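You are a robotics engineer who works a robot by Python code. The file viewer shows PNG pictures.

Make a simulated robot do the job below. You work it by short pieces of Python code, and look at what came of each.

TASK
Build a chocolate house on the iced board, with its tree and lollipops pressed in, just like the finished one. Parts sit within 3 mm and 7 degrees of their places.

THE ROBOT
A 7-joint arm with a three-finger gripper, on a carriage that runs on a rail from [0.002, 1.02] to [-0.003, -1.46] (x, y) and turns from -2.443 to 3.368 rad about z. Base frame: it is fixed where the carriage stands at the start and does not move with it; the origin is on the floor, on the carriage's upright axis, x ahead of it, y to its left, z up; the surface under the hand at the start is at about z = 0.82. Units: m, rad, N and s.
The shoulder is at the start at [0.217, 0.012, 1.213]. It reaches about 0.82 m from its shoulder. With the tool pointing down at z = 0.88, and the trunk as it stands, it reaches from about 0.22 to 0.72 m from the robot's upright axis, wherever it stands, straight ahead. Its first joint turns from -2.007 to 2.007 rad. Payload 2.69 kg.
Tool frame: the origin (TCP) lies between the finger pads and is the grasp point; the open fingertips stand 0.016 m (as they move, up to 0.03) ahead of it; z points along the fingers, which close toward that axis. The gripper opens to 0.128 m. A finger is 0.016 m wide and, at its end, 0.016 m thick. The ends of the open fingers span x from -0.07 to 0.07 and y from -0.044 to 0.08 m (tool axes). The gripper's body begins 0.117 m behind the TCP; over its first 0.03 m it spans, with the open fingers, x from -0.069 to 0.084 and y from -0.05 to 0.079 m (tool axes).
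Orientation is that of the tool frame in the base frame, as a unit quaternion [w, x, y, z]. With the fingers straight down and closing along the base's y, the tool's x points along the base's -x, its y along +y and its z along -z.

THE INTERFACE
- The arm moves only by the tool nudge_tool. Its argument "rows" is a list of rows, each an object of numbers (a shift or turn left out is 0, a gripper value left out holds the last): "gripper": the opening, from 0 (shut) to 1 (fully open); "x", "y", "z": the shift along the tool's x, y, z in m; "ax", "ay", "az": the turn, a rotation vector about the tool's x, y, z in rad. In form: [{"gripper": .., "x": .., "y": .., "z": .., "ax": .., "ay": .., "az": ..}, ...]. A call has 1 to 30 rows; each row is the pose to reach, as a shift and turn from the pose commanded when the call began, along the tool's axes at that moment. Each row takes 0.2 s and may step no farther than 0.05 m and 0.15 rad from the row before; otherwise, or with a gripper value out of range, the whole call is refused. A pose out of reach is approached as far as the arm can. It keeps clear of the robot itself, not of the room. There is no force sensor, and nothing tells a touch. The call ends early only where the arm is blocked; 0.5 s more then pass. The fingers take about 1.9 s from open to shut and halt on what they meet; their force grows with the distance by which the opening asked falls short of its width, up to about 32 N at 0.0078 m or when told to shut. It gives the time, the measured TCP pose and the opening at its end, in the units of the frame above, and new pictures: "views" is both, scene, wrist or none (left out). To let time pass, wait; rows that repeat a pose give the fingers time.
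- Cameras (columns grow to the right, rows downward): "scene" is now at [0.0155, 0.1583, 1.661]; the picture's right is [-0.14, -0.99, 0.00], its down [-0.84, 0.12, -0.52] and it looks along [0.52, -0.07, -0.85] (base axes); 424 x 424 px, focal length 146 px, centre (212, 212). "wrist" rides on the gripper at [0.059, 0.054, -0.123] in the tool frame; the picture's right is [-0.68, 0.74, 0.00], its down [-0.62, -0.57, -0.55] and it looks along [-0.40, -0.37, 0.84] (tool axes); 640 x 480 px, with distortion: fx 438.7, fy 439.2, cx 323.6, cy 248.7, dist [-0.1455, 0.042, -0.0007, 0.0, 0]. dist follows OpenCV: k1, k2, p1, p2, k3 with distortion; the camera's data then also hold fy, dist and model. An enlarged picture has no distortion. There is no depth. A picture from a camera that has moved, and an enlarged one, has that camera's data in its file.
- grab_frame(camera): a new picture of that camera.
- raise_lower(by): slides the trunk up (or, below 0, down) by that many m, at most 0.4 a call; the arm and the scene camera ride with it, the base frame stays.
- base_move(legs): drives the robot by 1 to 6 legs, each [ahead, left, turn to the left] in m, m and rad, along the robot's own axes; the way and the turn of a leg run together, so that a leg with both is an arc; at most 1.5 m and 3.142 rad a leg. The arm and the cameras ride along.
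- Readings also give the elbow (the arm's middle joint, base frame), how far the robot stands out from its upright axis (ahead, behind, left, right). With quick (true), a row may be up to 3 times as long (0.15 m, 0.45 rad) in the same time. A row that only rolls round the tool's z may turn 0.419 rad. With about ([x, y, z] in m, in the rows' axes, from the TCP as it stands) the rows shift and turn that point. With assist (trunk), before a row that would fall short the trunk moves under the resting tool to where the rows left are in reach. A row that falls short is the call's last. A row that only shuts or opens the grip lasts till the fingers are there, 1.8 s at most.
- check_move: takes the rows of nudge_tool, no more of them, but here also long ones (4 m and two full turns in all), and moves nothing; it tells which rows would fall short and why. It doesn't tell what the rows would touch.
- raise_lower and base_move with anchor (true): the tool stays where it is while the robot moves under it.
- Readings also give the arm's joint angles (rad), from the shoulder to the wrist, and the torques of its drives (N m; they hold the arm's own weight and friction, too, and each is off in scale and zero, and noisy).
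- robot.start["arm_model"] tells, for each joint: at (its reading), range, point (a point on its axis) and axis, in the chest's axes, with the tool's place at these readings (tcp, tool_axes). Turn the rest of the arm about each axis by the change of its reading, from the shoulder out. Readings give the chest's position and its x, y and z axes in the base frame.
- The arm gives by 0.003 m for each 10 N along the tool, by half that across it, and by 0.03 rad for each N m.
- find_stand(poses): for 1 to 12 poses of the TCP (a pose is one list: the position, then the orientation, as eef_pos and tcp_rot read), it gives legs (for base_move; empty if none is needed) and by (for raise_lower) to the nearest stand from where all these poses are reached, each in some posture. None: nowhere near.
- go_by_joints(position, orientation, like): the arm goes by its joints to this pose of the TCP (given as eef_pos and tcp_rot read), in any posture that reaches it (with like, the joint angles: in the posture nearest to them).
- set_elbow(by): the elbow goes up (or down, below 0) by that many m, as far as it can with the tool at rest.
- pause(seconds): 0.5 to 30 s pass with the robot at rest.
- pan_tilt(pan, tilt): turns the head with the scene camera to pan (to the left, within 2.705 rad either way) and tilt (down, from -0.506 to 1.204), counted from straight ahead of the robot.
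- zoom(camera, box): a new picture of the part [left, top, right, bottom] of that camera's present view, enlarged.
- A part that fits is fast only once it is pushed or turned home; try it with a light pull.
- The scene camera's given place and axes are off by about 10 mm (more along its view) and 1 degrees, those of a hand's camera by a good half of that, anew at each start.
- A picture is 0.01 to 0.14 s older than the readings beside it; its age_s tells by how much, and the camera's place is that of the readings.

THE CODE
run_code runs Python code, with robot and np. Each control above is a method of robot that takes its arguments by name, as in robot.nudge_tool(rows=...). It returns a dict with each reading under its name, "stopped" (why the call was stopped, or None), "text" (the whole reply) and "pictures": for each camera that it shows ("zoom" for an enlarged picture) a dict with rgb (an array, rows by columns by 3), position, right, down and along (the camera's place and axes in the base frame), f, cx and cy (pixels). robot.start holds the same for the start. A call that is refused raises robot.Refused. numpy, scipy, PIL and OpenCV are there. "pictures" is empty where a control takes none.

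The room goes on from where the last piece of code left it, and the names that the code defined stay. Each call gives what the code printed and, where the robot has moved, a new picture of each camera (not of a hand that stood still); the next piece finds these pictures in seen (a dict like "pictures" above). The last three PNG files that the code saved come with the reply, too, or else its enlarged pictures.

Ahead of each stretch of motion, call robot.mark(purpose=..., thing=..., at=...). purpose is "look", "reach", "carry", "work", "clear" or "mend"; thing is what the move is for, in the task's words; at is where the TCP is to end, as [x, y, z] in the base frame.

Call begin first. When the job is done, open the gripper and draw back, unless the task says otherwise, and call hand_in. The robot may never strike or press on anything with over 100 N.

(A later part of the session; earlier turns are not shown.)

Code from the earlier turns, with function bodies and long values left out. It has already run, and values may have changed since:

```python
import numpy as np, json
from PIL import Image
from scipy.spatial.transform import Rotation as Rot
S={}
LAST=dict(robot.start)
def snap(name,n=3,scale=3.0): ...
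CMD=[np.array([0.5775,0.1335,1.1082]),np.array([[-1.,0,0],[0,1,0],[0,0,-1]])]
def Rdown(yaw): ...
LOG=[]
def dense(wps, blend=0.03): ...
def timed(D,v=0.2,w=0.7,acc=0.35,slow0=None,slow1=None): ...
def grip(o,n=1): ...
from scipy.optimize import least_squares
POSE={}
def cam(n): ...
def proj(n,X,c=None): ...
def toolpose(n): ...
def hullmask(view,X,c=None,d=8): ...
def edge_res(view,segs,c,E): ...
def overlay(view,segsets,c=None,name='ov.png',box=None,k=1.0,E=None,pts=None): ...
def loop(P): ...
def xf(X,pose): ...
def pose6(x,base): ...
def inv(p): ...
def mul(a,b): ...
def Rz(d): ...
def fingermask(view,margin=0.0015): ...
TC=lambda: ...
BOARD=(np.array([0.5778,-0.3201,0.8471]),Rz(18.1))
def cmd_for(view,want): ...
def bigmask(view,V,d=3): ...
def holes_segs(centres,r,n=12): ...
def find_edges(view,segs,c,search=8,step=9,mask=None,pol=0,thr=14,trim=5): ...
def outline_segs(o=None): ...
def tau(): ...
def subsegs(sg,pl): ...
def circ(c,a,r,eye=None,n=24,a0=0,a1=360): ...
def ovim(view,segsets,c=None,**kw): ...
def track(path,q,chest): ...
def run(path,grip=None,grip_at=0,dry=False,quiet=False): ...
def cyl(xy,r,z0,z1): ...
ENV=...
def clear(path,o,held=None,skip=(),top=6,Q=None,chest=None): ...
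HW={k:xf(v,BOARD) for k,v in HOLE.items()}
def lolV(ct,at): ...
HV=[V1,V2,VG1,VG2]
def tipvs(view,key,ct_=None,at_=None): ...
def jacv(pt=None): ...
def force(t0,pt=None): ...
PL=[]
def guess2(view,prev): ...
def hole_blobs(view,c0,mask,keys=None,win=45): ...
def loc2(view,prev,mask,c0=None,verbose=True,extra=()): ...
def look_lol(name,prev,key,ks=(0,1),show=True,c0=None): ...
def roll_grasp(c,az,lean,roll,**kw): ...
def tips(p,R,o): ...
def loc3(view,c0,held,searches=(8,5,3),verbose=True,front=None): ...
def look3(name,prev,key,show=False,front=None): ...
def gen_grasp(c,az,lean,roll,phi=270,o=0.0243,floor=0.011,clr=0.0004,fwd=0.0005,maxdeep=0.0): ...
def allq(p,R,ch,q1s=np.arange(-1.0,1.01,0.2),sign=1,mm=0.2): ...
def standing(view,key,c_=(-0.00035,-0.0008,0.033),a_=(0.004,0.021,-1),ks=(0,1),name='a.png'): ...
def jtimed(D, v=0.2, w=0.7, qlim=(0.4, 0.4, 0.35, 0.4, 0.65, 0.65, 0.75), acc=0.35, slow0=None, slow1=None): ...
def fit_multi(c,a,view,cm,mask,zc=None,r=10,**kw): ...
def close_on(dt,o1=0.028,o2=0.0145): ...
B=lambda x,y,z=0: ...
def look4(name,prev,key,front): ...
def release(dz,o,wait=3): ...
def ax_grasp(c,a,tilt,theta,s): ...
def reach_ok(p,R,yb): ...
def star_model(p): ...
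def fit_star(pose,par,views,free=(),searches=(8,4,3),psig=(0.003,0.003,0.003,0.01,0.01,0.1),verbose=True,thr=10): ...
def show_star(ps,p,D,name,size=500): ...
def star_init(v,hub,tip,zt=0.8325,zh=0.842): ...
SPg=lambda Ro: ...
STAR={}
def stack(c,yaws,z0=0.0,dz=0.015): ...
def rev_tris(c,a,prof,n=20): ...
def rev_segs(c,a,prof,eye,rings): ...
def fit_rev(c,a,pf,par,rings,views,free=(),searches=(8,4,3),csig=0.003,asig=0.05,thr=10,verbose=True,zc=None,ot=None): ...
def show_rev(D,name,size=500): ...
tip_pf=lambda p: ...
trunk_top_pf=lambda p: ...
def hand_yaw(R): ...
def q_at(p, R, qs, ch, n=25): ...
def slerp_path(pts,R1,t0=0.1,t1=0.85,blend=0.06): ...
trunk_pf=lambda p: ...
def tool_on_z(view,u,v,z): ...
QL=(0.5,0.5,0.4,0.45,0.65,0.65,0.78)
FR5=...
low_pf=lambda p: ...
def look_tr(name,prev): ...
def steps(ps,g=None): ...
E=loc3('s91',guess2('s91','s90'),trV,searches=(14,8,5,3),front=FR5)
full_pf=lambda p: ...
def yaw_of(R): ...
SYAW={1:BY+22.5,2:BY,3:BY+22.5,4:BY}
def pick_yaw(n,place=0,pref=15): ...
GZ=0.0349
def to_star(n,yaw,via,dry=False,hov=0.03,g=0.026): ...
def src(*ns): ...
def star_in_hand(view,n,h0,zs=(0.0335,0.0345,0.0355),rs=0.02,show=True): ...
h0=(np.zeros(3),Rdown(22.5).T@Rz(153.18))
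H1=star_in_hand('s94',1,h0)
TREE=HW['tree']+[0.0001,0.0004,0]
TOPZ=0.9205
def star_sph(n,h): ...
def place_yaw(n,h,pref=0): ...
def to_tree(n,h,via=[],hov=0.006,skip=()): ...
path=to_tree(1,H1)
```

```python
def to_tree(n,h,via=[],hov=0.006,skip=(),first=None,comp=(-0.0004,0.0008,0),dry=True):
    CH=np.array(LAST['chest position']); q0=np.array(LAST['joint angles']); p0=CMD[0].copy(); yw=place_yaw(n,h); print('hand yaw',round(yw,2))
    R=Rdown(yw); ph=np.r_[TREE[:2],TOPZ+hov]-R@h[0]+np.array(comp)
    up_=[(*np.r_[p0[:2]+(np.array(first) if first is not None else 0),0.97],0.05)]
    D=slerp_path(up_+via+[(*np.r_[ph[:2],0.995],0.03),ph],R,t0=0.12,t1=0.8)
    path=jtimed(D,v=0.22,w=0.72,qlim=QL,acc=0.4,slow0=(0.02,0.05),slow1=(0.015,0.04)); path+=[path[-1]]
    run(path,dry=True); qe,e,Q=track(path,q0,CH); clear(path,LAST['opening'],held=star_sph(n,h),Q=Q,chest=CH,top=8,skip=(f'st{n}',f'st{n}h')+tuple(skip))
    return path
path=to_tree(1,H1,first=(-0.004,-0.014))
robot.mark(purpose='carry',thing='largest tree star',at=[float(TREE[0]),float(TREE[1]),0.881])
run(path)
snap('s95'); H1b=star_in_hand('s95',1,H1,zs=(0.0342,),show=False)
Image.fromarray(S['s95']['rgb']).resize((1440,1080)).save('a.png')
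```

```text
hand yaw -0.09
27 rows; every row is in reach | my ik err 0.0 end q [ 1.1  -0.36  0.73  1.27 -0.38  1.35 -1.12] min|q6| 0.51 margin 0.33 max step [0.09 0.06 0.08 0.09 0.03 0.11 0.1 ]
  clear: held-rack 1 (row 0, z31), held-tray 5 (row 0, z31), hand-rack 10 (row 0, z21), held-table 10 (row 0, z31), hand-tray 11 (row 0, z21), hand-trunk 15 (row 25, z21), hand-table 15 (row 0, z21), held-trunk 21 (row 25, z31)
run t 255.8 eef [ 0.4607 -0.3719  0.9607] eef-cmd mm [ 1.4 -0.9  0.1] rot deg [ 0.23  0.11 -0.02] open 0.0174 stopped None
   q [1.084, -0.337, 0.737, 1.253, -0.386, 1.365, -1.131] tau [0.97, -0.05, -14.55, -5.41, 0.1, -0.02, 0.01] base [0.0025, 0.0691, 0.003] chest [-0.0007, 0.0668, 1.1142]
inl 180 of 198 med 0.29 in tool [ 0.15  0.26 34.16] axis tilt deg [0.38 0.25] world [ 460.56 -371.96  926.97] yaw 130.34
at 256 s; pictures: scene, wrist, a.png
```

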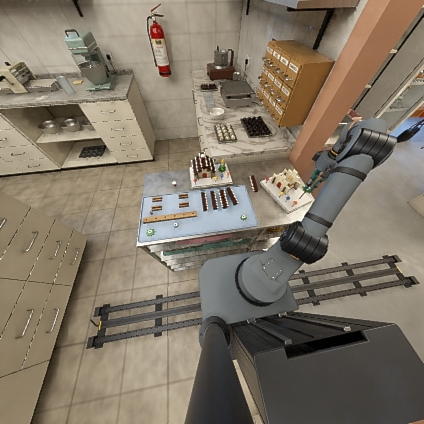

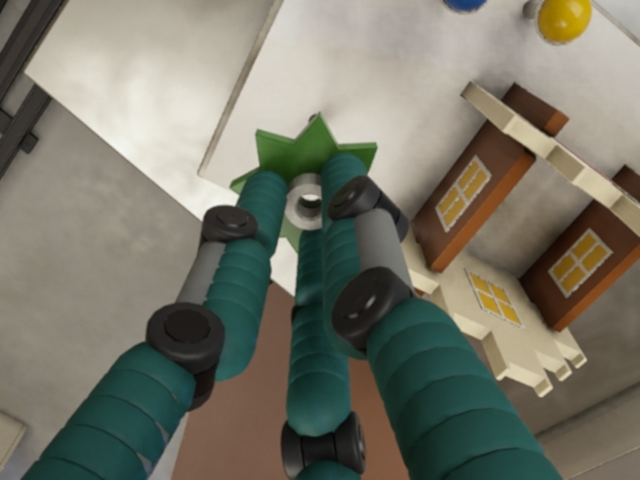

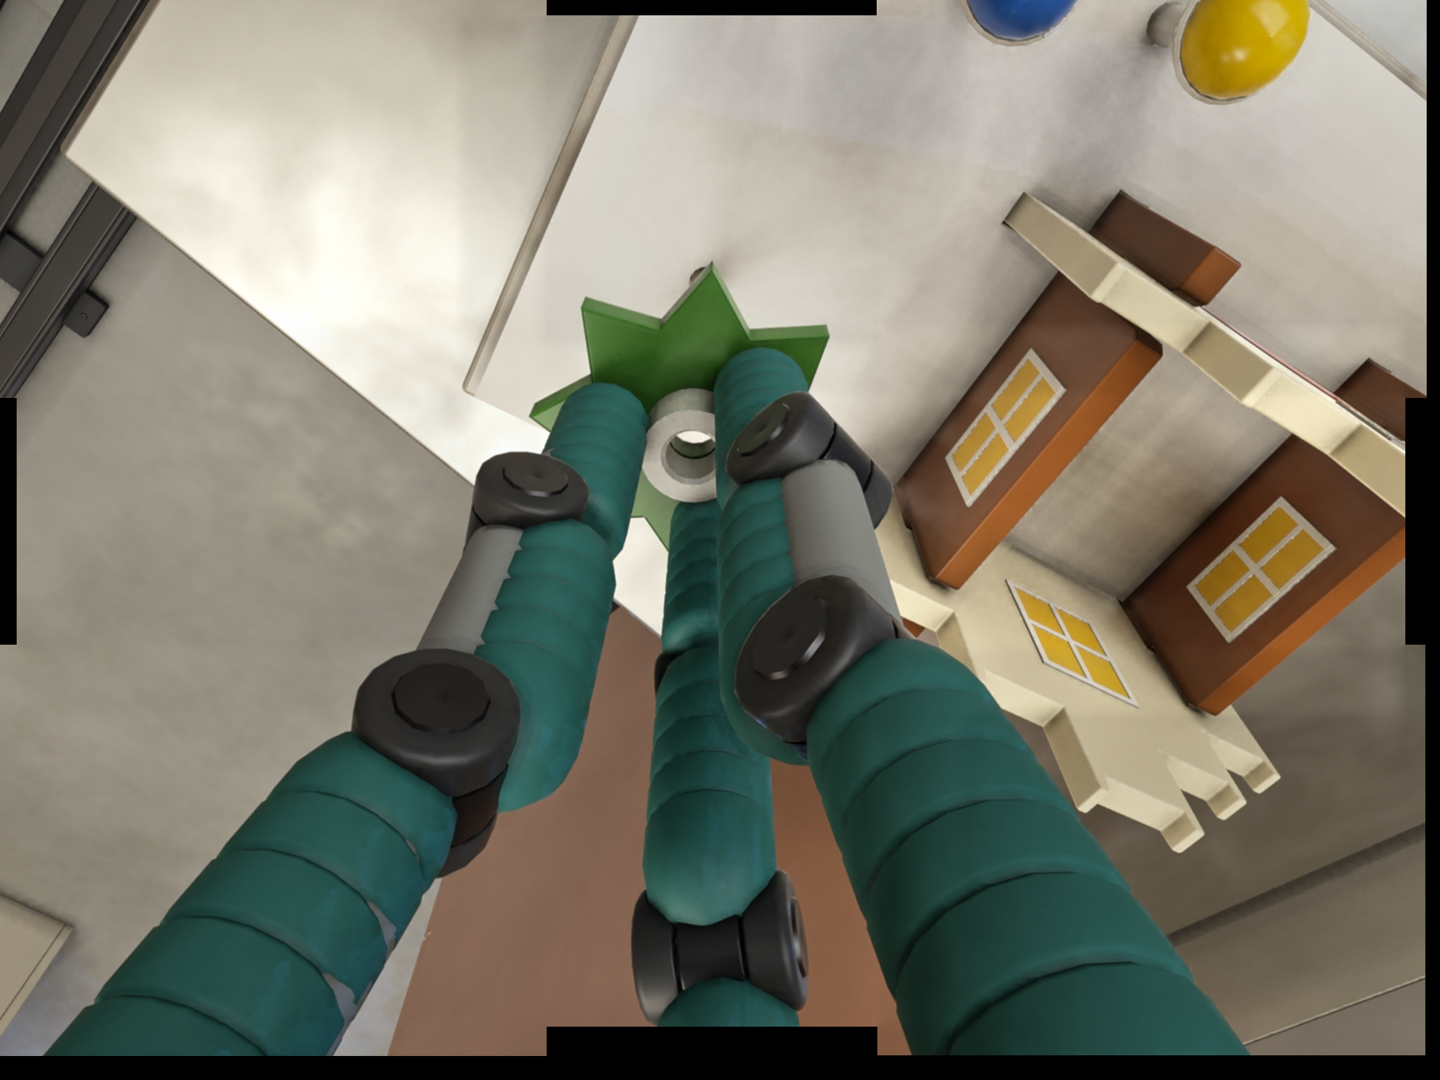

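```python
def starV(n,h):
    sg=star_model(STAR[n][1])[0]; return xf(sg.reshape(-1,3),h)
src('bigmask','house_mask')
E=loc3('s95',guess2('s95','s91'),starV(1,H1b),searches=(12,7,4,3),front=FR5)
sp=mul(toolpose('s95'),H1b); print('star - tree',np.round((sp[0]-np.r_[TREE[:2],TOPZ])*1e3,2),'yaw',yaw_of(sp[1])%45,'axis',np.degrees(sp[1][:2,2]))
overlay('s95',[FR5,xf(outline_segs(),BOARD),circ(HW['tree'],0.004) if False else holes_segs([HW['tree']],0.0045,16)],name='a.png',k=0.7,E=E)
```

```text
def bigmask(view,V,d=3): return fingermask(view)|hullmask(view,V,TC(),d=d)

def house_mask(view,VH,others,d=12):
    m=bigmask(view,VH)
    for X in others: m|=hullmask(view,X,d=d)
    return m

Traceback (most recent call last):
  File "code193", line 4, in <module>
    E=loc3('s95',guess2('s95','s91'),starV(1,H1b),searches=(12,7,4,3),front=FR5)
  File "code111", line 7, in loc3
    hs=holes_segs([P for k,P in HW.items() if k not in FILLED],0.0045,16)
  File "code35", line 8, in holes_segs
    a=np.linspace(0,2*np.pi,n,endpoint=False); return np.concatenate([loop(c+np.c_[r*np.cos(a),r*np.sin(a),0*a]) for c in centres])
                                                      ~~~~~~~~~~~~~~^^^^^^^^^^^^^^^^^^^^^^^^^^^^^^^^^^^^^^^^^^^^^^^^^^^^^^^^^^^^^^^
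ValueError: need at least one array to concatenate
at 256 s; pictures: none, as the robot has not moved
```

```python
def loc4(view,c0,held,searches=(10,6,4,3),verbose=True,front=None,extra=()):
    POSE[view]=c0; mf=bigmask(view,held) if held is not None else fingermask(view); mh=mf.copy()
    for X in HV+PL: mh|=hullmask(view,X,c0,d=6)
    POSE.pop(view); cp=cam(view); x=np.zeros(6); t0=mul(c0,inv(TC())); tr=mul(cp,inv(TC())); get=lambda x:mul(pose6(x,t0),TC())
    for X in PL: mf|=hullmask(view,X,c0,d=6)
    for sr in searches:
        D=[(sg,find_edges(view,sg,get(x),search=sr,mask=m,pol=pol,thr=16)) for sg,pol,m in[(xf(outline_segs(),BOARD),0,mh),(FR5 if front is None else front,0,mf)]+[(e,0,mf) for e in extra]]
        def res(x):
            t=pose6(x,t0); return np.concatenate([edge_res(view,sg,get(x),E) for sg,E in D if len(E)]+[(t[0]-tr[0])/0.002,Rot.from_matrix(t[1]@tr[1].T).as_rotvec()/0.003])
        sol=least_squares(res,x,loss='cauchy',f_scale=0.8,x_scale=0.001); x=sol.x
    POSE[view]=get(x); t=toolpose(view); c=S[view]['cmd']; sd=np.sqrt(np.diag(np.linalg.inv(sol.jac.T@sol.jac)))
    if verbose: print('loc4 n',len(sol.fun)-6,'med',np.median(np.abs(sol.fun[:-6])).round(2),'inl',(np.abs(sol.fun[:-6])<1.5).mean().round(2),'-cmd',np.round((t[0]-c[0])*1e3,2),'-readings',np.round((t[0]-tr[0])*1e3,2),'deg',np.round(np.degrees(Rot.from_matrix(t[1]@c[1].T).as_rotvec()),2),'sd',np.round(sd[:3]*1e3,2))
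    return np.concatenate([E for sg,E in D if len(E)])
POSE.pop('s95',None)
E=loc4('s95',guess2('s95','s91'),starV(1,H1b),searches=(12,7,4,3),front=FR5)
sp=mul(toolpose('s95'),H1b); print('star - tree',np.round((sp[0]-np.r_[TREE[:2],TOPZ])*1e3,2),'yaw',yaw_of(sp[1])%45,'axis',np.degrees(sp[1][:2,2]))
overlay('s95',[FR5,xf(outline_segs(),BOARD),holes_segs([HW['tree']],0.0045,16)],name='a.png',k=0.7,E=E)
```

```text
loc4 n 185 med 0.08 inl 0.99 -cmd [ 1.38 -2.55  0.59] -readings [-0.06 -1.25  0.08] deg [ 0.08  0.13 -0.  ] sd [0.1  0.31 0.1 ]
star - tree [ 0.89 -1.74  6.56] yaw 40.341216824233186 axis [-0.247   0.1699]
at 256 s; pictures: a.png
```

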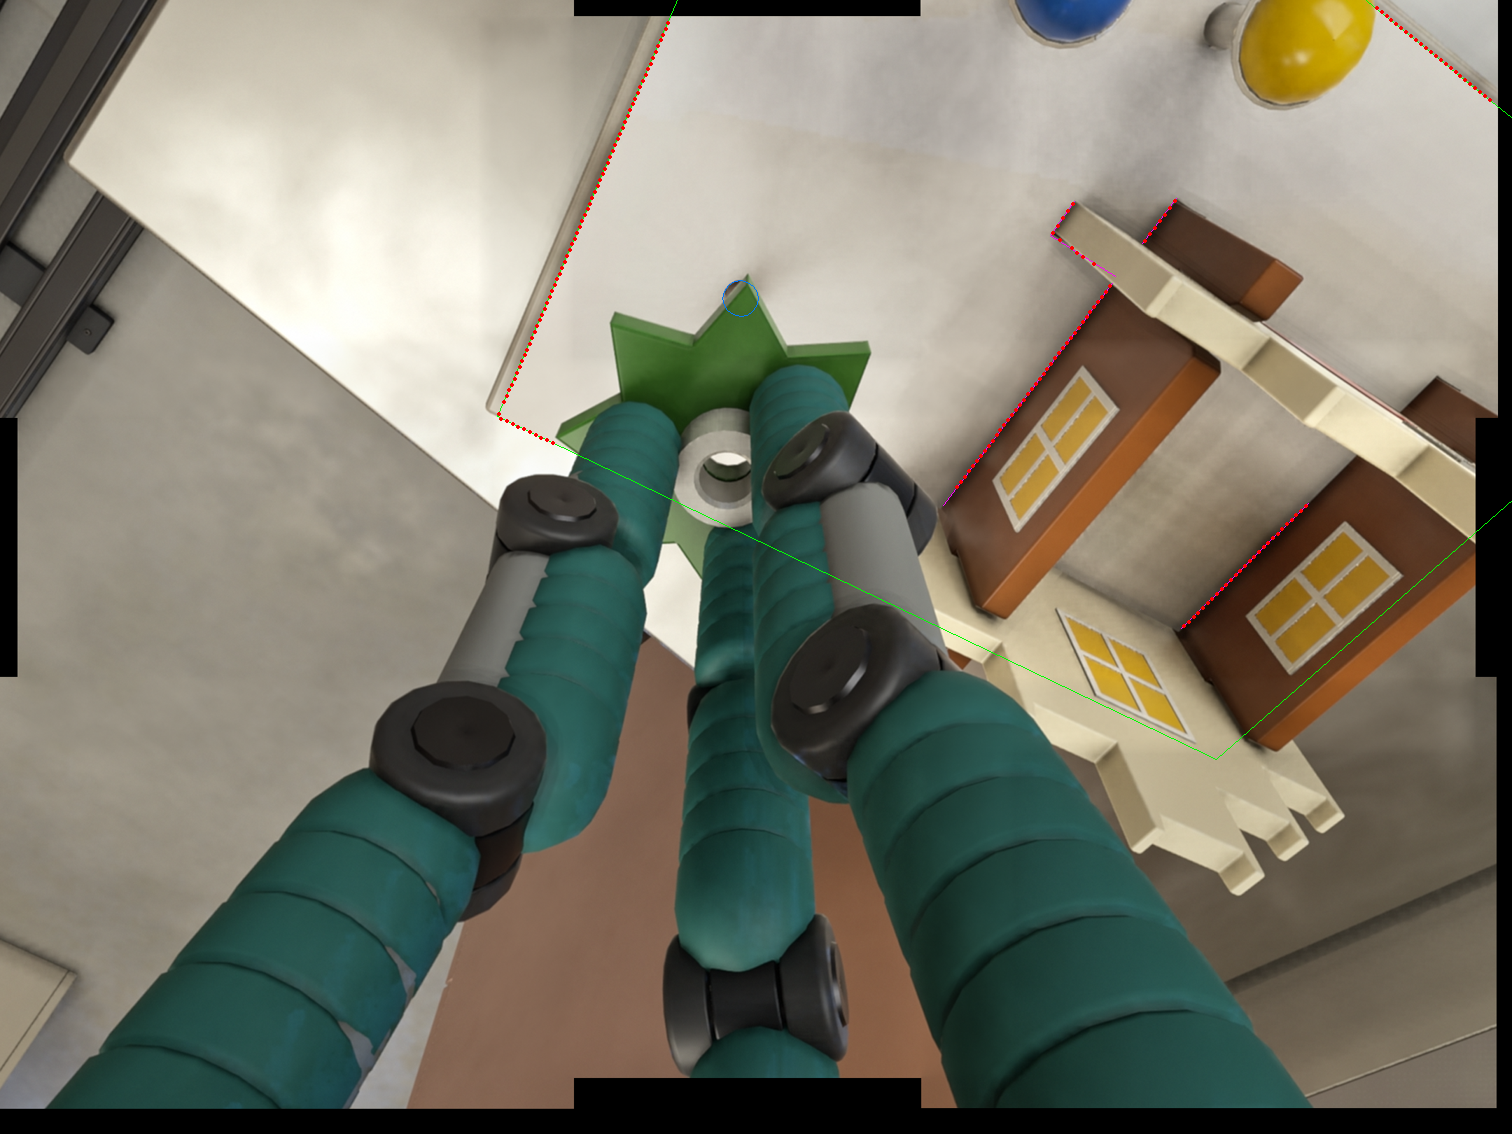

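```python
def star_state(view,prev,n,h,refit=True,show=True):
    snap(view)
    if refit: h=star_in_hand(view,n,h,zs=(h[0][2],),show=False)
    E=loc4(view,guess2(view,prev),starV(n,h),searches=(10,6,4,3))
    sp=mul(toolpose(view),h); print('star - tree xy',np.round((sp[0][:2]-TREE[:2])*1e3,2),'above icing',round((sp[0][2]-0.8468)*1e3,2),'vs top',round((sp[0][2]-TOPZ)*1e3,2),'yaw err',round((yaw_of(sp[1])-SYAW[n]+22.5)%45-22.5,2),'axis',np.degrees(sp[1][:2,2]).round(2))
    if show: overlay(view,[FR5,xf(outline_segs(),BOARD),holes_segs([HW['tree']],0.0045,16)],name='a.png',k=0.6,E=E)
    return h,sp
d=np.r_[TREE[:2],TOPZ-0.002]-sp[0]; p0=CMD[0].copy(); t0=tau()
steps([p0+d*[0.6,0.6,0.2],p0+d*[1,1,0.5],p0+d*[1,1,0.8],p0+d,p0+d]); print(force(t0))
H1b,sp=star_state('s96','s95',1,H1b)
```

```text
steps t 256.9 eef [ 0.4584 -0.3708  0.9508] eef-cmd mm [-0.  -1.5 -1.3] rot deg [0.23 0.11 0.09] open 0.0174 stopped None
   q [1.091, -0.346, 0.738, 1.288, -0.368, 1.318, -1.112] tau [0.76, -0.14, -14.38, -5.27, 0.06, -0.04, -0.03] base [0.0025, 0.0691, 0.003] chest [-0.0008, 0.067, 1.1142]
[-0.1 -0.1  0.5]
inl 185 of 200 med 0.28 in tool [ 0.15  0.26 34.17] axis tilt deg [0.36 0.24] world [ 458.21 -370.59  917.15] yaw 130.35
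loc4 n 177 med 0.08 inl 0.99 -cmd [ 0.71 -2.56  0.6 ] -readings [ 0.73 -0.89  1.35] deg [0.06 0.07 0.04] sd [0.09 0.31 0.1 ]
star - tree xy [-0.64 -0.03] above icing 71.7 vs top -2.0 yaw err -0.09 axis [-0.29  0.18]
at 257 s; pictures: scene, wrist, a.png
```

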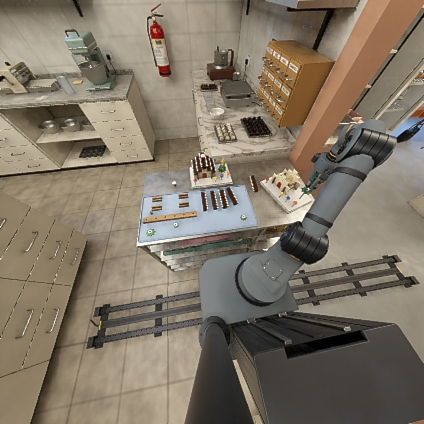

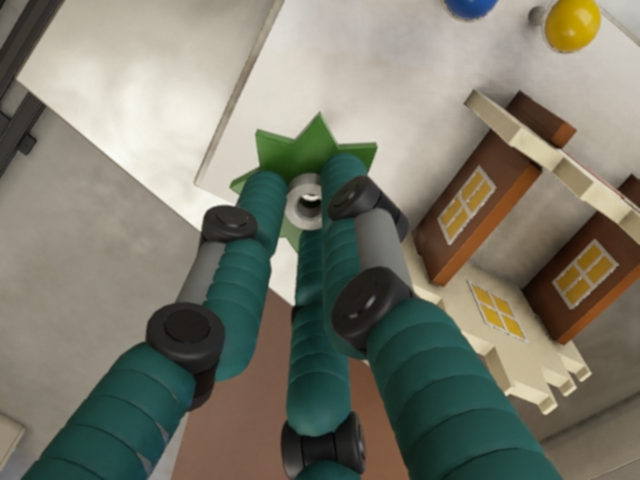

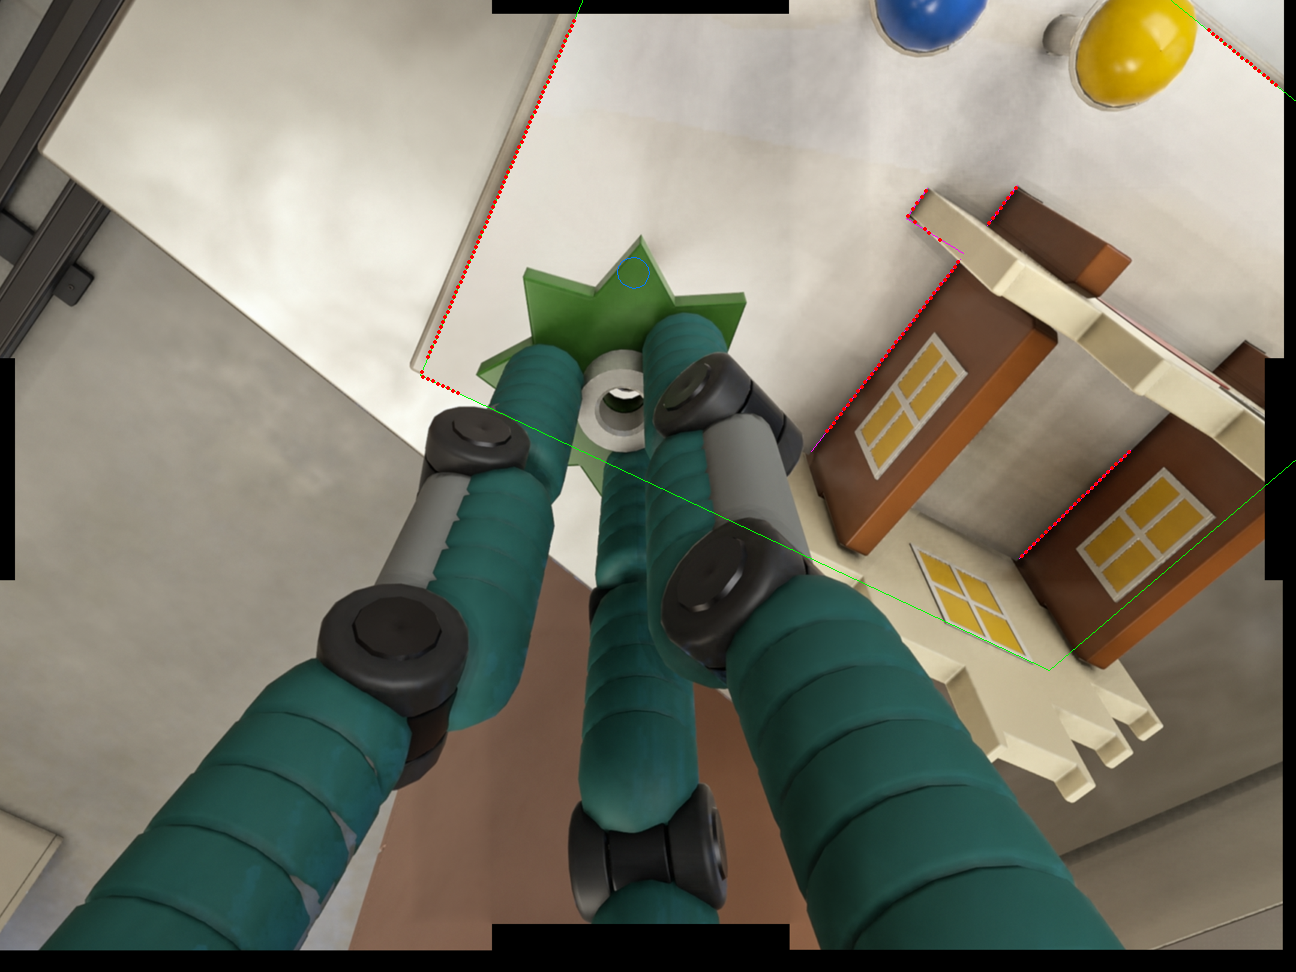

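```python
def bore_view(view,sp,n,name='a.png',hh=110):
    cm=cam(view); A=np.linspace(0,2*np.pi,32,endpoint=False); C=lambda r,z: loop(np.c_[r*np.cos(A),r*np.sin(A),0*A+z])
    sg=xf(np.r_[C(0.0045,0),C(0.0045,0.006),C(0.0055,0.015)],sp); tr=np.r_[C(0.0018,TOPZ),C(0.004,TOPZ-0.0052)]+np.r_[TREE[:2],0]
    uv=proj(view,xf(np.array([[0,0,0.008]]),sp),cm)[0]; box=tuple(int(t) for t in(uv[0]-hh,uv[1]-hh,uv[0]+hh,uv[1]+hh))
    a=ovim(view,[sg,tr],cm,box=box,k=700/2/hh); im=Image.fromarray(((S[view]['rgb']/255.)**0.5*255).astype(np.uint8)).crop(box).resize(a.size,Image.BICUBIC)
    o=Image.new('RGB',(2*a.size[0],a.size[1])); o.paste(im,(0,0)); o.paste(a,(a.size[0],0)); o.save(name)
bore_view('s96',sp,1)
```

```text
at 257 s; pictures: a.png
```

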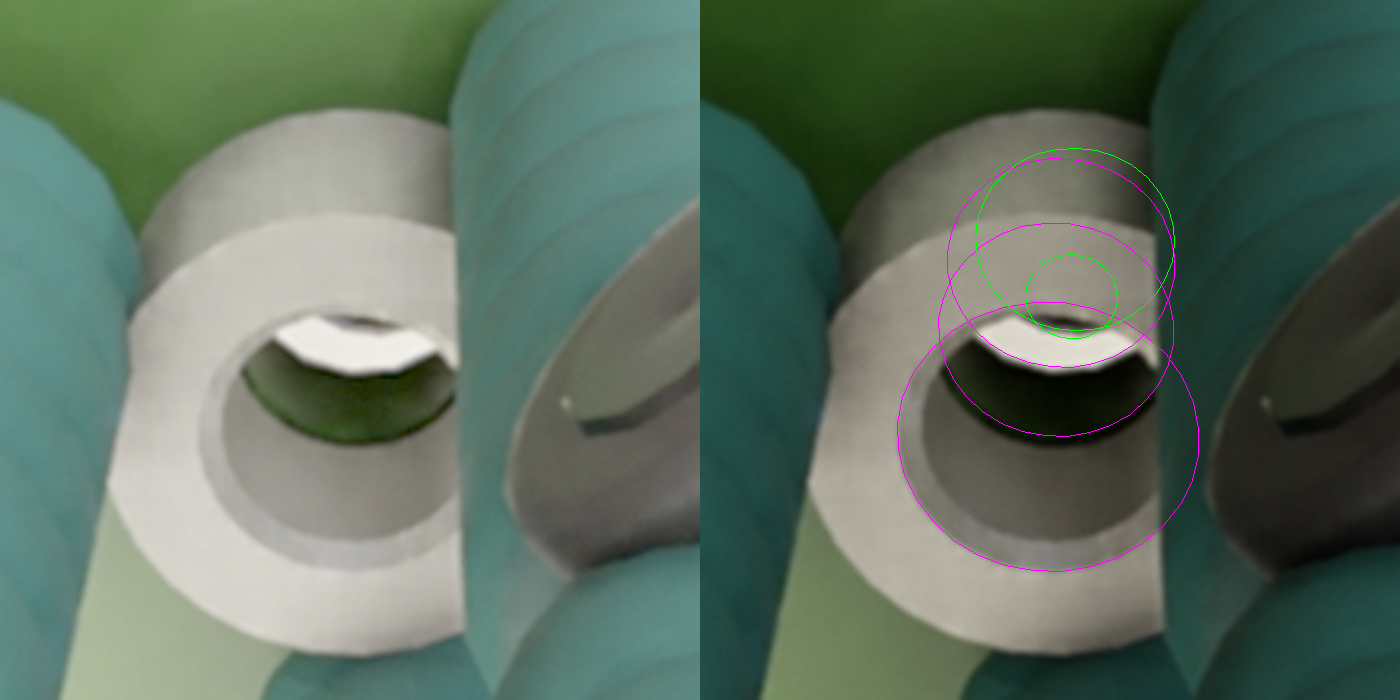

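```python
d=np.array([0.0005,0.0001,-0.020]); p0=CMD[0].copy(); t0=tau()
steps([p0+d*[0.8,0.8,0.1],p0+d*[1,1,0.25],p0+d*[1,1,0.45],p0+d*[1,1,0.7],p0+d*[1,1,0.92],p0+d,p0+d]); print(force(t0))
H1b,sp=star_state('s97','s96',1,H1b,show=False); bore_view('s97',sp,1,hh=140)
```

```text
steps t 258.4 eef [ 0.4596 -0.3706  0.9322] eef-cmd mm [ 0.7 -1.4  0.1] rot deg [0.23 0.11 0.09] open 0.0174 stopped None
   q [1.096, -0.354, 0.766, 1.323, -0.342, 1.241, -1.082] tau [0.7, 0.16, -14.42, -5.09, 0.06, -0.06, -0.01] base [0.0025, 0.0691, 0.003] chest [-0.0008, 0.067, 1.1142]
[ 0.4  0.1 -0.1]
inl 178 of 202 med 0.34 in tool [ 0.16  0.28 34.11] axis tilt deg [0.32 0.16] world [ 459.28 -370.27  898.87] yaw 130.38
loc4 n 173 med 0.09 inl 0.98 -cmd [ 0.73 -1.83  0.3 ] -readings [ 0.17 -0.33 -0.61] deg [-0.01  0.08  0.03] sd [0.07 0.19 0.1 ]
star - tree xy [-0.14  0.79] above icing 51.46 vs top -22.24 yaw err -0.07 axis [-0.24  0.18]
at 258 s; pictures: scene, wrist, a.png
```

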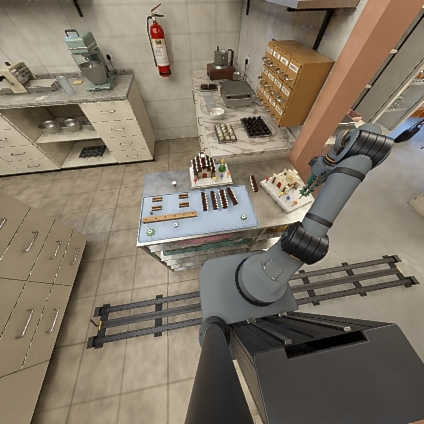

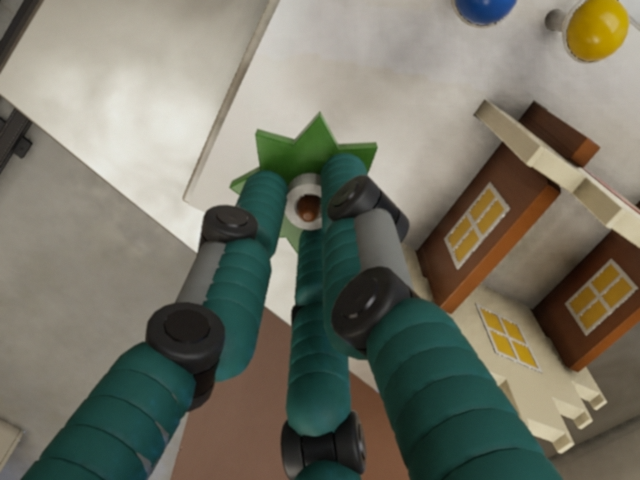

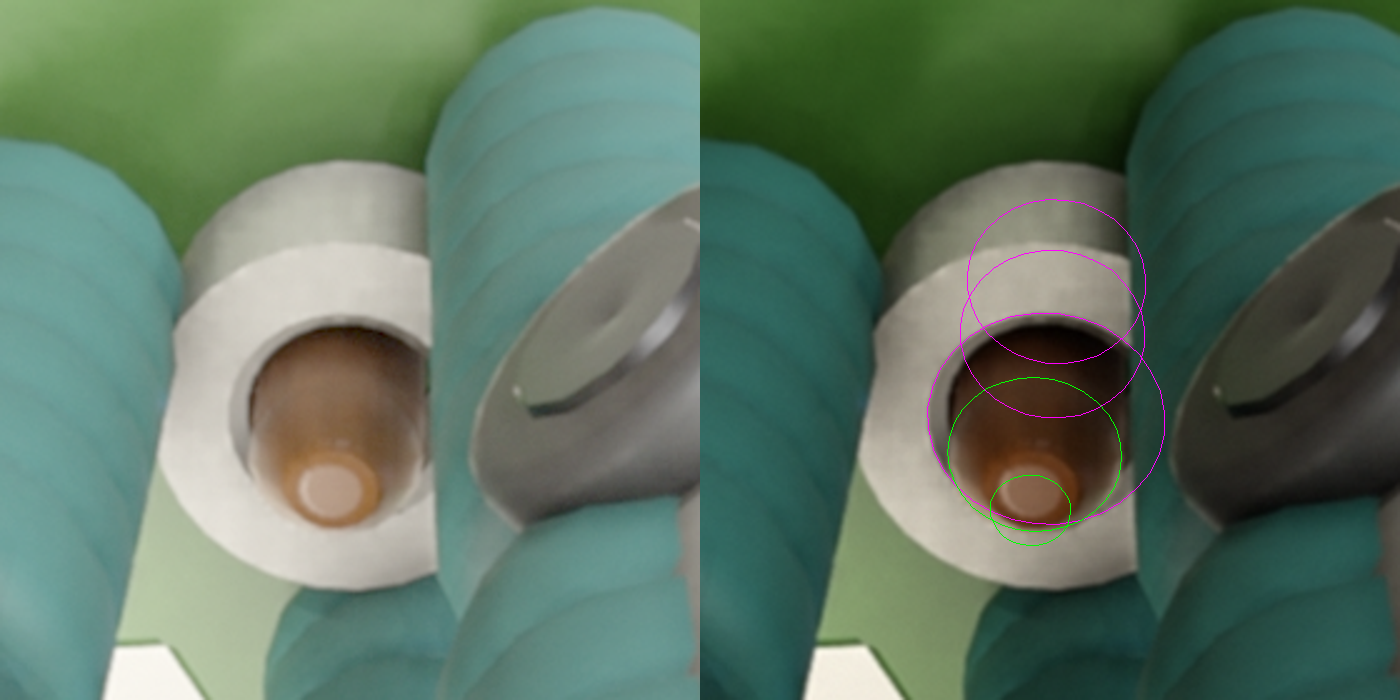

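```python
d=np.array([-0.0002,-0.0010,-0.0510]); p0=CMD[0].copy(); t0=tau()
fr=[0.06,0.18,0.33,0.48,0.63,0.77,0.88,0.95,1,1]
steps([p0+d*[min(1,0.4+f),min(1,0.4+f),f] for f in fr]); print(force(t0))
H1b,sp=star_state('s98','s97',1,H1b,show=False); Image.fromarray(S['s98']['rgb']).resize((1440,1080)).save('a.png')
```

```text
steps t 260.5 eef [ 0.4595 -0.3715  0.8808] eef-cmd mm [ 0.8 -1.3 -0.3] rot deg [0.11 0.11 0.09] open 0.0174 stopped None
   q [1.103, -0.363, 0.853, 1.379, -0.286, 1.068, -1.026] tau [0.76, 0.41, -14.46, -4.65, 0.01, -0.11, -0.04] base [0.0025, 0.0691, 0.003] chest [-0.0008, 0.0671, 1.1142]
[ 0.6 -0.  -0.1]
inl 153 of 186 med 0.34 in tool [ 0.22  0.35 33.92] axis tilt deg [0.35 0.35] world [ 459.14 -370.67  847.6 ] yaw 130.45
loc4 n 207 med 0.08 inl 1.0 -cmd [ 0.18 -1.91  0.7 ] -readings [-0.49 -0.99  0.26] deg [-0.02  0.05  0.06] sd [0.03 0.09 0.07]
star - tree xy [-0.93 -0.23] above icing 1.05 vs top -72.65 yaw err -0.01 axis [-0.29  0.37]
at 261 s; pictures: scene, wrist, a.png
```

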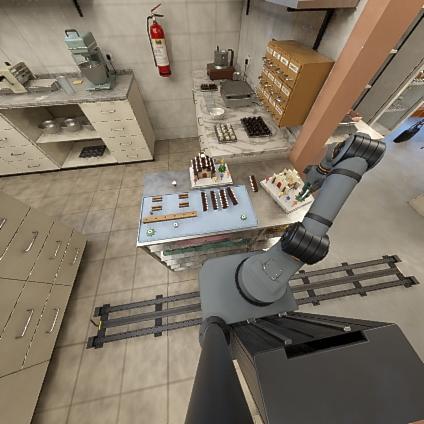

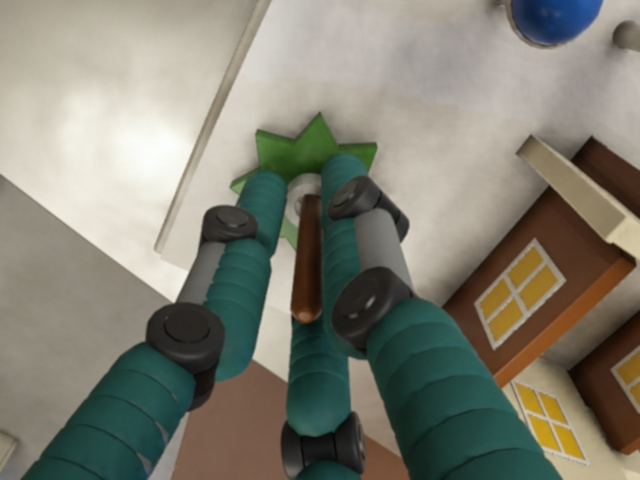

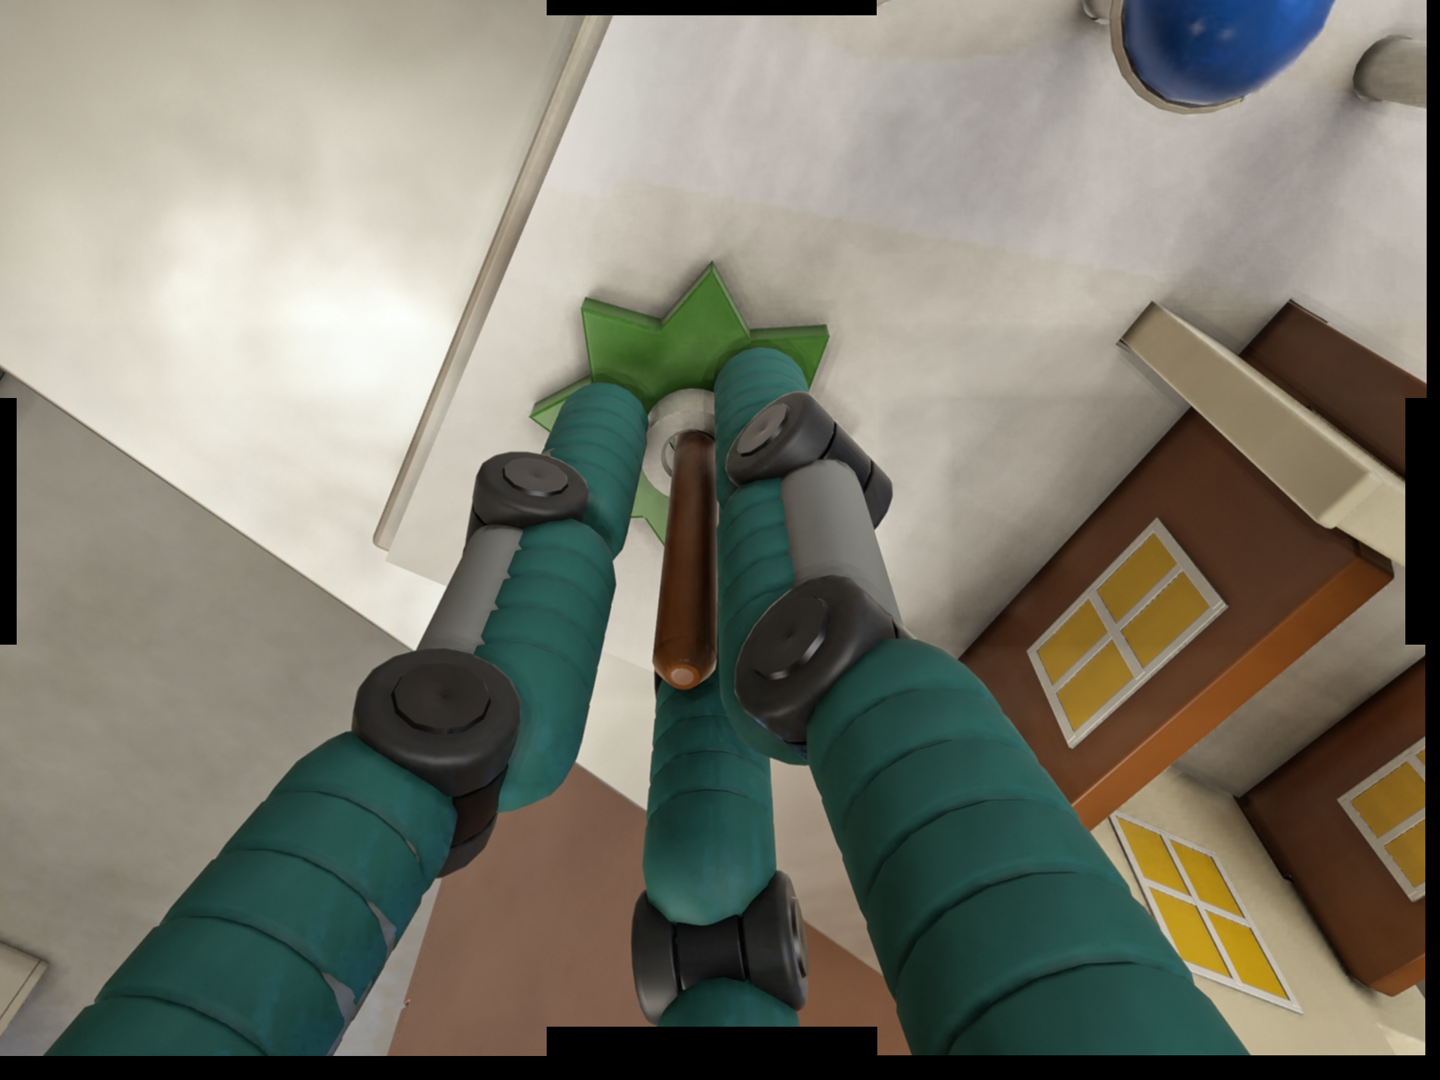

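```python
robot.mark(purpose='clear',thing='largest tree star',at=[float(TREE[0]),float(TREE[1]),0.96])
t0=tau(); release(-0.0011,0.026,1); print(force(t0))
for k in('st1','st1h'): ENV.pop(k,None)
ENV['t1']=cyl(TREE,0.030,0.8468,0.8528); ENV['t1h']=cyl(TREE,0.009,0.8468,0.8618)
snap('s99'); E=loc4('s99',guess2('s99','s98'),starV(1,H1b))
ps,p,D=fit_star(sp,STAR[1][1],{'s99':(cam('s99'),fingermask('s99'))},searches=(10,5,3),psig=(0.001,0.001,0.002,0.01,0.01,0.05)); show_star(ps,p,D,'a.png',700)
print(np.round((ps[0]-HW['tree'])*1e3,2), yaw_of(ps[1])%45)
path=to_star(2,pick_yaw(2),[]); print(np.round(np.array([p for p,R in path])*1e3).astype(int).tolist())
```

```text
open t 261.4 eef [ 0.4585 -0.3715  0.8792] eef-cmd mm [-0.2 -1.3 -0.8] rot deg [ 0.11  0.11 -0.02] open 0.0263 stopped None
   q [1.105, -0.363, 0.855, 1.381, -0.286, 1.063, -1.025] tau [0.57, 0.14, -14.71, -4.97, 0.03, -0.02, -0.03] base [0.0025, 0.0691, 0.003] chest [-0.0008, 0.067, 1.1142]
[-0.4 -0.3 -0.7]
loc4 n 177 med 0.07 inl 0.99 -cmd [ 0.13 -1.95  0.7 ] -readings [ 0.51 -0.69  0.37] deg [-0.03  0.05  0.05] sd [0.04 0.09 0.08]
n 186 med 0.38 pos [ 458.66 -371.67  847.81] ypr [130.65  -0.02   0.2 ] sd [0.05 0.07 0.15] 
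[-0.82  0.27  1.04] 40.65429775258508
33 rows; every row is in reach | my ik err 0.0 end q [-0.29 -0.87  0.79  1.45 -0.28  1.05  0.32] min|q6| 0.89 margin 0.29 max step [0.1  0.06 0.08 0.1  0.04 0.13 0.11]
  clear: hand-t1h 4 (row 0, z22), hand-t1 6 (row 0, z22), hand-trunk 8 (row 0, z22), hand-board 12 (row 0, z22), hand-st2h 23 (row 32, z22), hand-st2 29 (row 32, z22)
[[459, -370, 888], [459, -370, 903], [459, -370, 930], [459, -370, 964], [457, -353, 990], [455, -331, 993], [454, -311, 992], [452, -290, 991], [450, -266, 990], [448, -240, 989], [446, -212, 988], [443, -179, 986], [440, -142, 985], [436, -98, 983], [432, -53, 981], [428, -7, 978], [425, 39, 976], [421, 85, 974], [417, 131, 972], [413, 177, 970], [409, 223, 968], [405, 269, 966], [402, 311, 964], [399, 348, 962], [396, 381, 961], [394, 411, 959], [391, 439, 958], [389, 466, 957], [387, 492, 949], [386, 508, 926], [386, 508, 909], [386, 508, 899], [386, 508, 892]]
at 261 s; pictures: scene, wrist, a.png
```

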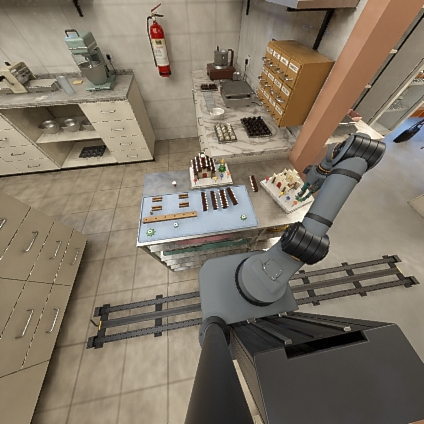

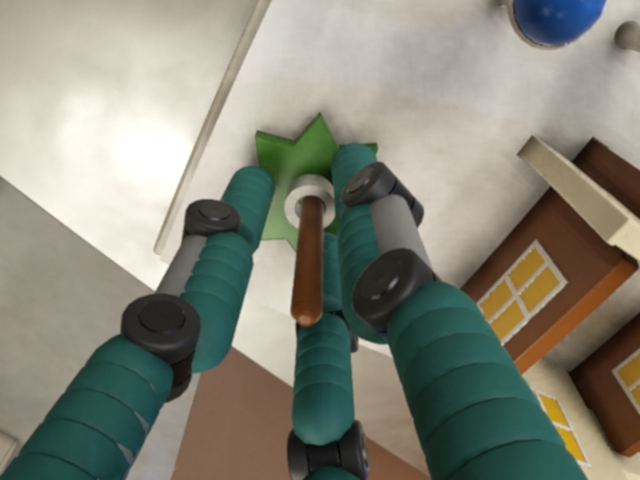

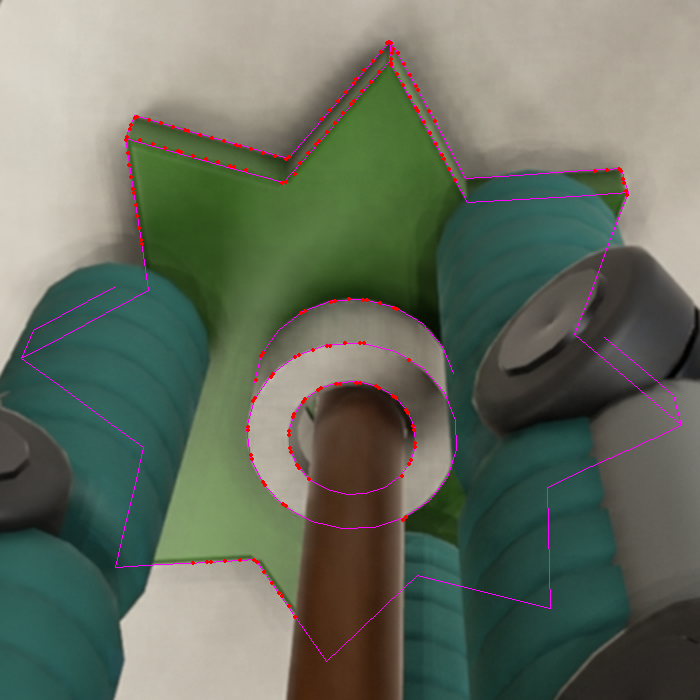

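```python
def to_star(n,yaw,via,hov=0.03,xy=None,zup=0.995,verbose=True):
    CH=np.array(LAST['chest position']); q0=np.array(LAST['joint angles']); p0=CMD[0].copy(); ph=(STAR[n][0][0] if xy is None else np.r_[xy,0]).copy(); ph[2]=0.8275+GZ+hov
    D=slerp_path([(*np.r_[p0[:2],zup],0.035)]+via+[(*np.r_[ph[:2],0.95],0.055),ph],Rdown(yaw),t0=0.12,t1=0.85)
    for k in(1,1.07,1.14,1.21,1.3):
        path=jtimed(D,v=0.24,w=0.72,qlim=np.array(QL)*k,acc=0.45*k,slow0=(0.015,0.08),slow1=(0.012,0.06))
        if len(path)<=30: break
    run(path,dry=True); qe,e,Q=track(path,q0,CH); clear(path,LAST['opening'],Q=Q,chest=CH,top=6)
    return path
path=to_star(2,pick_yaw(2),[])
robot.mark(purpose='reach',thing='second tree star',at=[0.3855,0.507,0.862])
run(path)
def look_star(view,n,init,searches=(40,20,8,4,3)):
    snap(view); m=fingermask(view)
    ps,p,D=fit_star(init,STAR[n][1],{view:(cam(view),m)},searches=searches,psig=(0.005,0.005,0.0015,0.005,0.005,0.1)); show_star(ps,p,D,'a.png',700)
    h=mul(inv(toolpose(view)),ps); print('star in tool',np.round(h[0]*1e3,2),'tool',toolpose(view)[0]); return ps
ps=look_star('s100',2,STAR[2][0])
```

```text
30 rows; every row is in reach | my ik err 0.0 end q [-0.29 -0.86  0.79  1.45 -0.28  1.05  0.32] min|q6| 0.88 margin 0.28 max step [0.1  0.07 0.08 0.1  0.04 0.13 0.11]
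  clear: hand-t1h 4 (row 0, z22), hand-t1 7 (row 0, z22), hand-trunk 8 (row 0, z22), hand-board 13 (row 0, z22), hand-st2h 23 (row 29, z22), hand-st2 29 (row 29, z22)
run t 267.8 eef [0.3869 0.5068 0.8939] eef-cmd mm [ 1.3 -0.9  1.5] rot deg [0.   0.   0.04] open 0.0263 stopped None
   q [-0.25, -0.908, 0.799, 1.429, -0.288, 1.068, 0.316] tau [0.6, -0.18, -14.53, -4.87, 0.12, -0.08, -0.07] base [0.0025, 0.0691, 0.003] chest [-0.0008, 0.0671, 1.1135]
n 221 med 0.17 pos [384.72 505.89 827.53] ypr [94.76 -0.1   0.19] sd [0.06 0.04 0.16] 
star in tool [ 1.67  0.78 66.36] tool [0.3865 0.5061 0.8939]
at 268 s; pictures: scene, wrist, a.png
```

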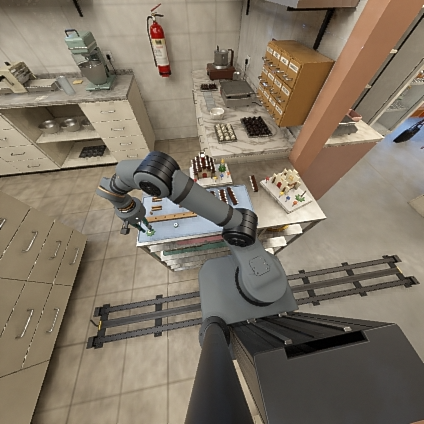

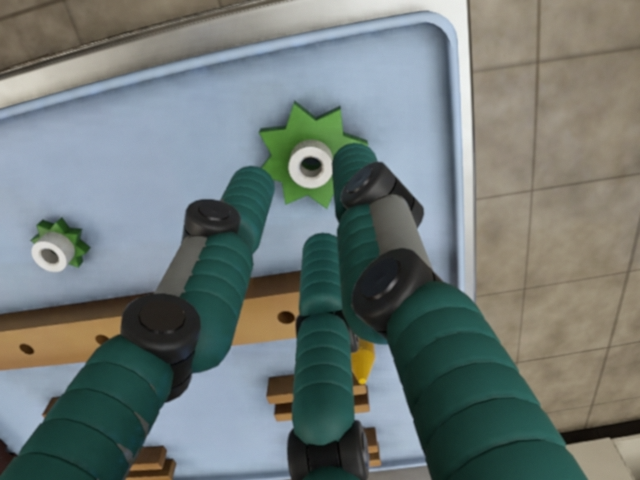

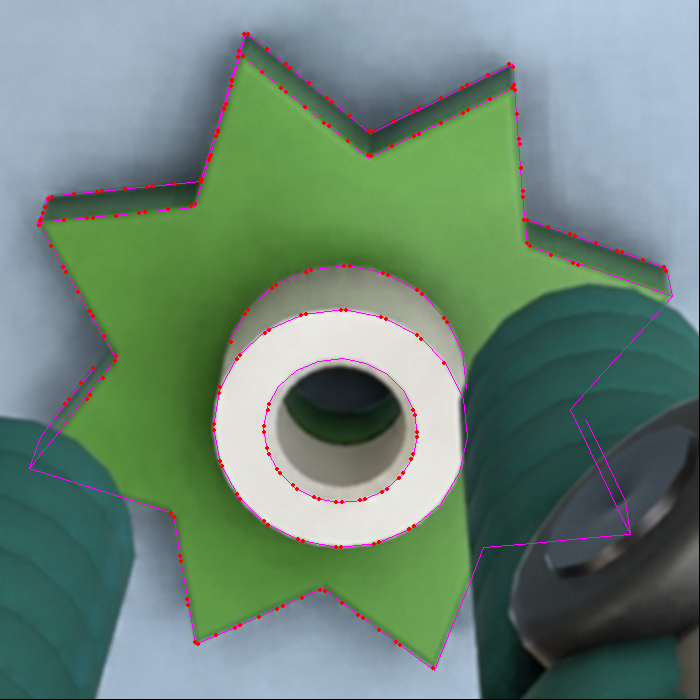

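```python
def take_star(n,ps,view,v2,v3,gz=0.0346):
    want=(ps[0]+[0,0,gz],toolpose(view)[1]); c=cmd_for(view,want); t0=tau()
    path=timed(dense([(CMD[0],CMD[1]),((CMD[0]*[0.3,0.3,0.6]+c[0]*[0.7,0.7,0.4]),CMD[1]),(c[0],CMD[1])],0.01),v=0.06,slow1=(0.006,0.015)); path+=[path[-1]]
    run(path); print(force(t0))
    ps=look_star(v2,n,ps,searches=(14,8,4,3)); h=mul(inv(toolpose(v2)),ps)
    if np.hypot(*h[0][:2])>0.002 or abs(h[0][2]-0.0344)>0.0011: print('not closing'); return h
    t0=tau(); grip(0.012); print(force(t0)); snap(v3)
    return star_in_hand(v3,n,h)
H2=take_star(2,ps,'s100','s101','s102')
```

```text
run t 269.1 eef [0.385  0.5068 0.8619] eef-cmd mm [ 1.2 -0.7  1.3] rot deg [0.   0.   0.18] open 0.0263 stopped None
   q [-0.236, -0.929, 0.866, 1.445, -0.258, 0.97, 0.353] tau [0.77, 0.12, -14.54, -4.93, 0.06, -0.03, 0.0] base [0.0025, 0.0691, 0.003] chest [-0.0008, 0.067, 1.1134]
[-0.4  0.3 -0.2]
n 184 med 0.23 pos [385.28 505.87 827.29] ypr [94.77 -0.    0.21] sd [0.07 0.04 0.14] 
star in tool [-0.03 -0.7  34.78] tool [0.3849 0.5065 0.8621]
grip t 270.2 eef [0.3851 0.5069 0.862 ] eef-cmd mm [ 1.3 -0.6  1.4] rot deg [ 0.14 -0.08  0.18] open 0.0174 stopped None
   q [-0.236, -0.929, 0.866, 1.445, -0.258, 0.969, 0.353] tau [0.4, 0.26, -14.46, -4.85, 0.03, 0.0, -0.04] base [0.0025, 0.0691, 0.003] chest [-0.0008, 0.067, 1.1135]
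[-0.   0.1  0.2]
inl 108 of 146 med 0.31 in tool [-0.33 -0.31 34.77] axis tilt deg [-0.12 -0.58] world [385.42 506.54 827.35] yaw 94.54
at 270 s; pictures: scene, wrist, a.png
```

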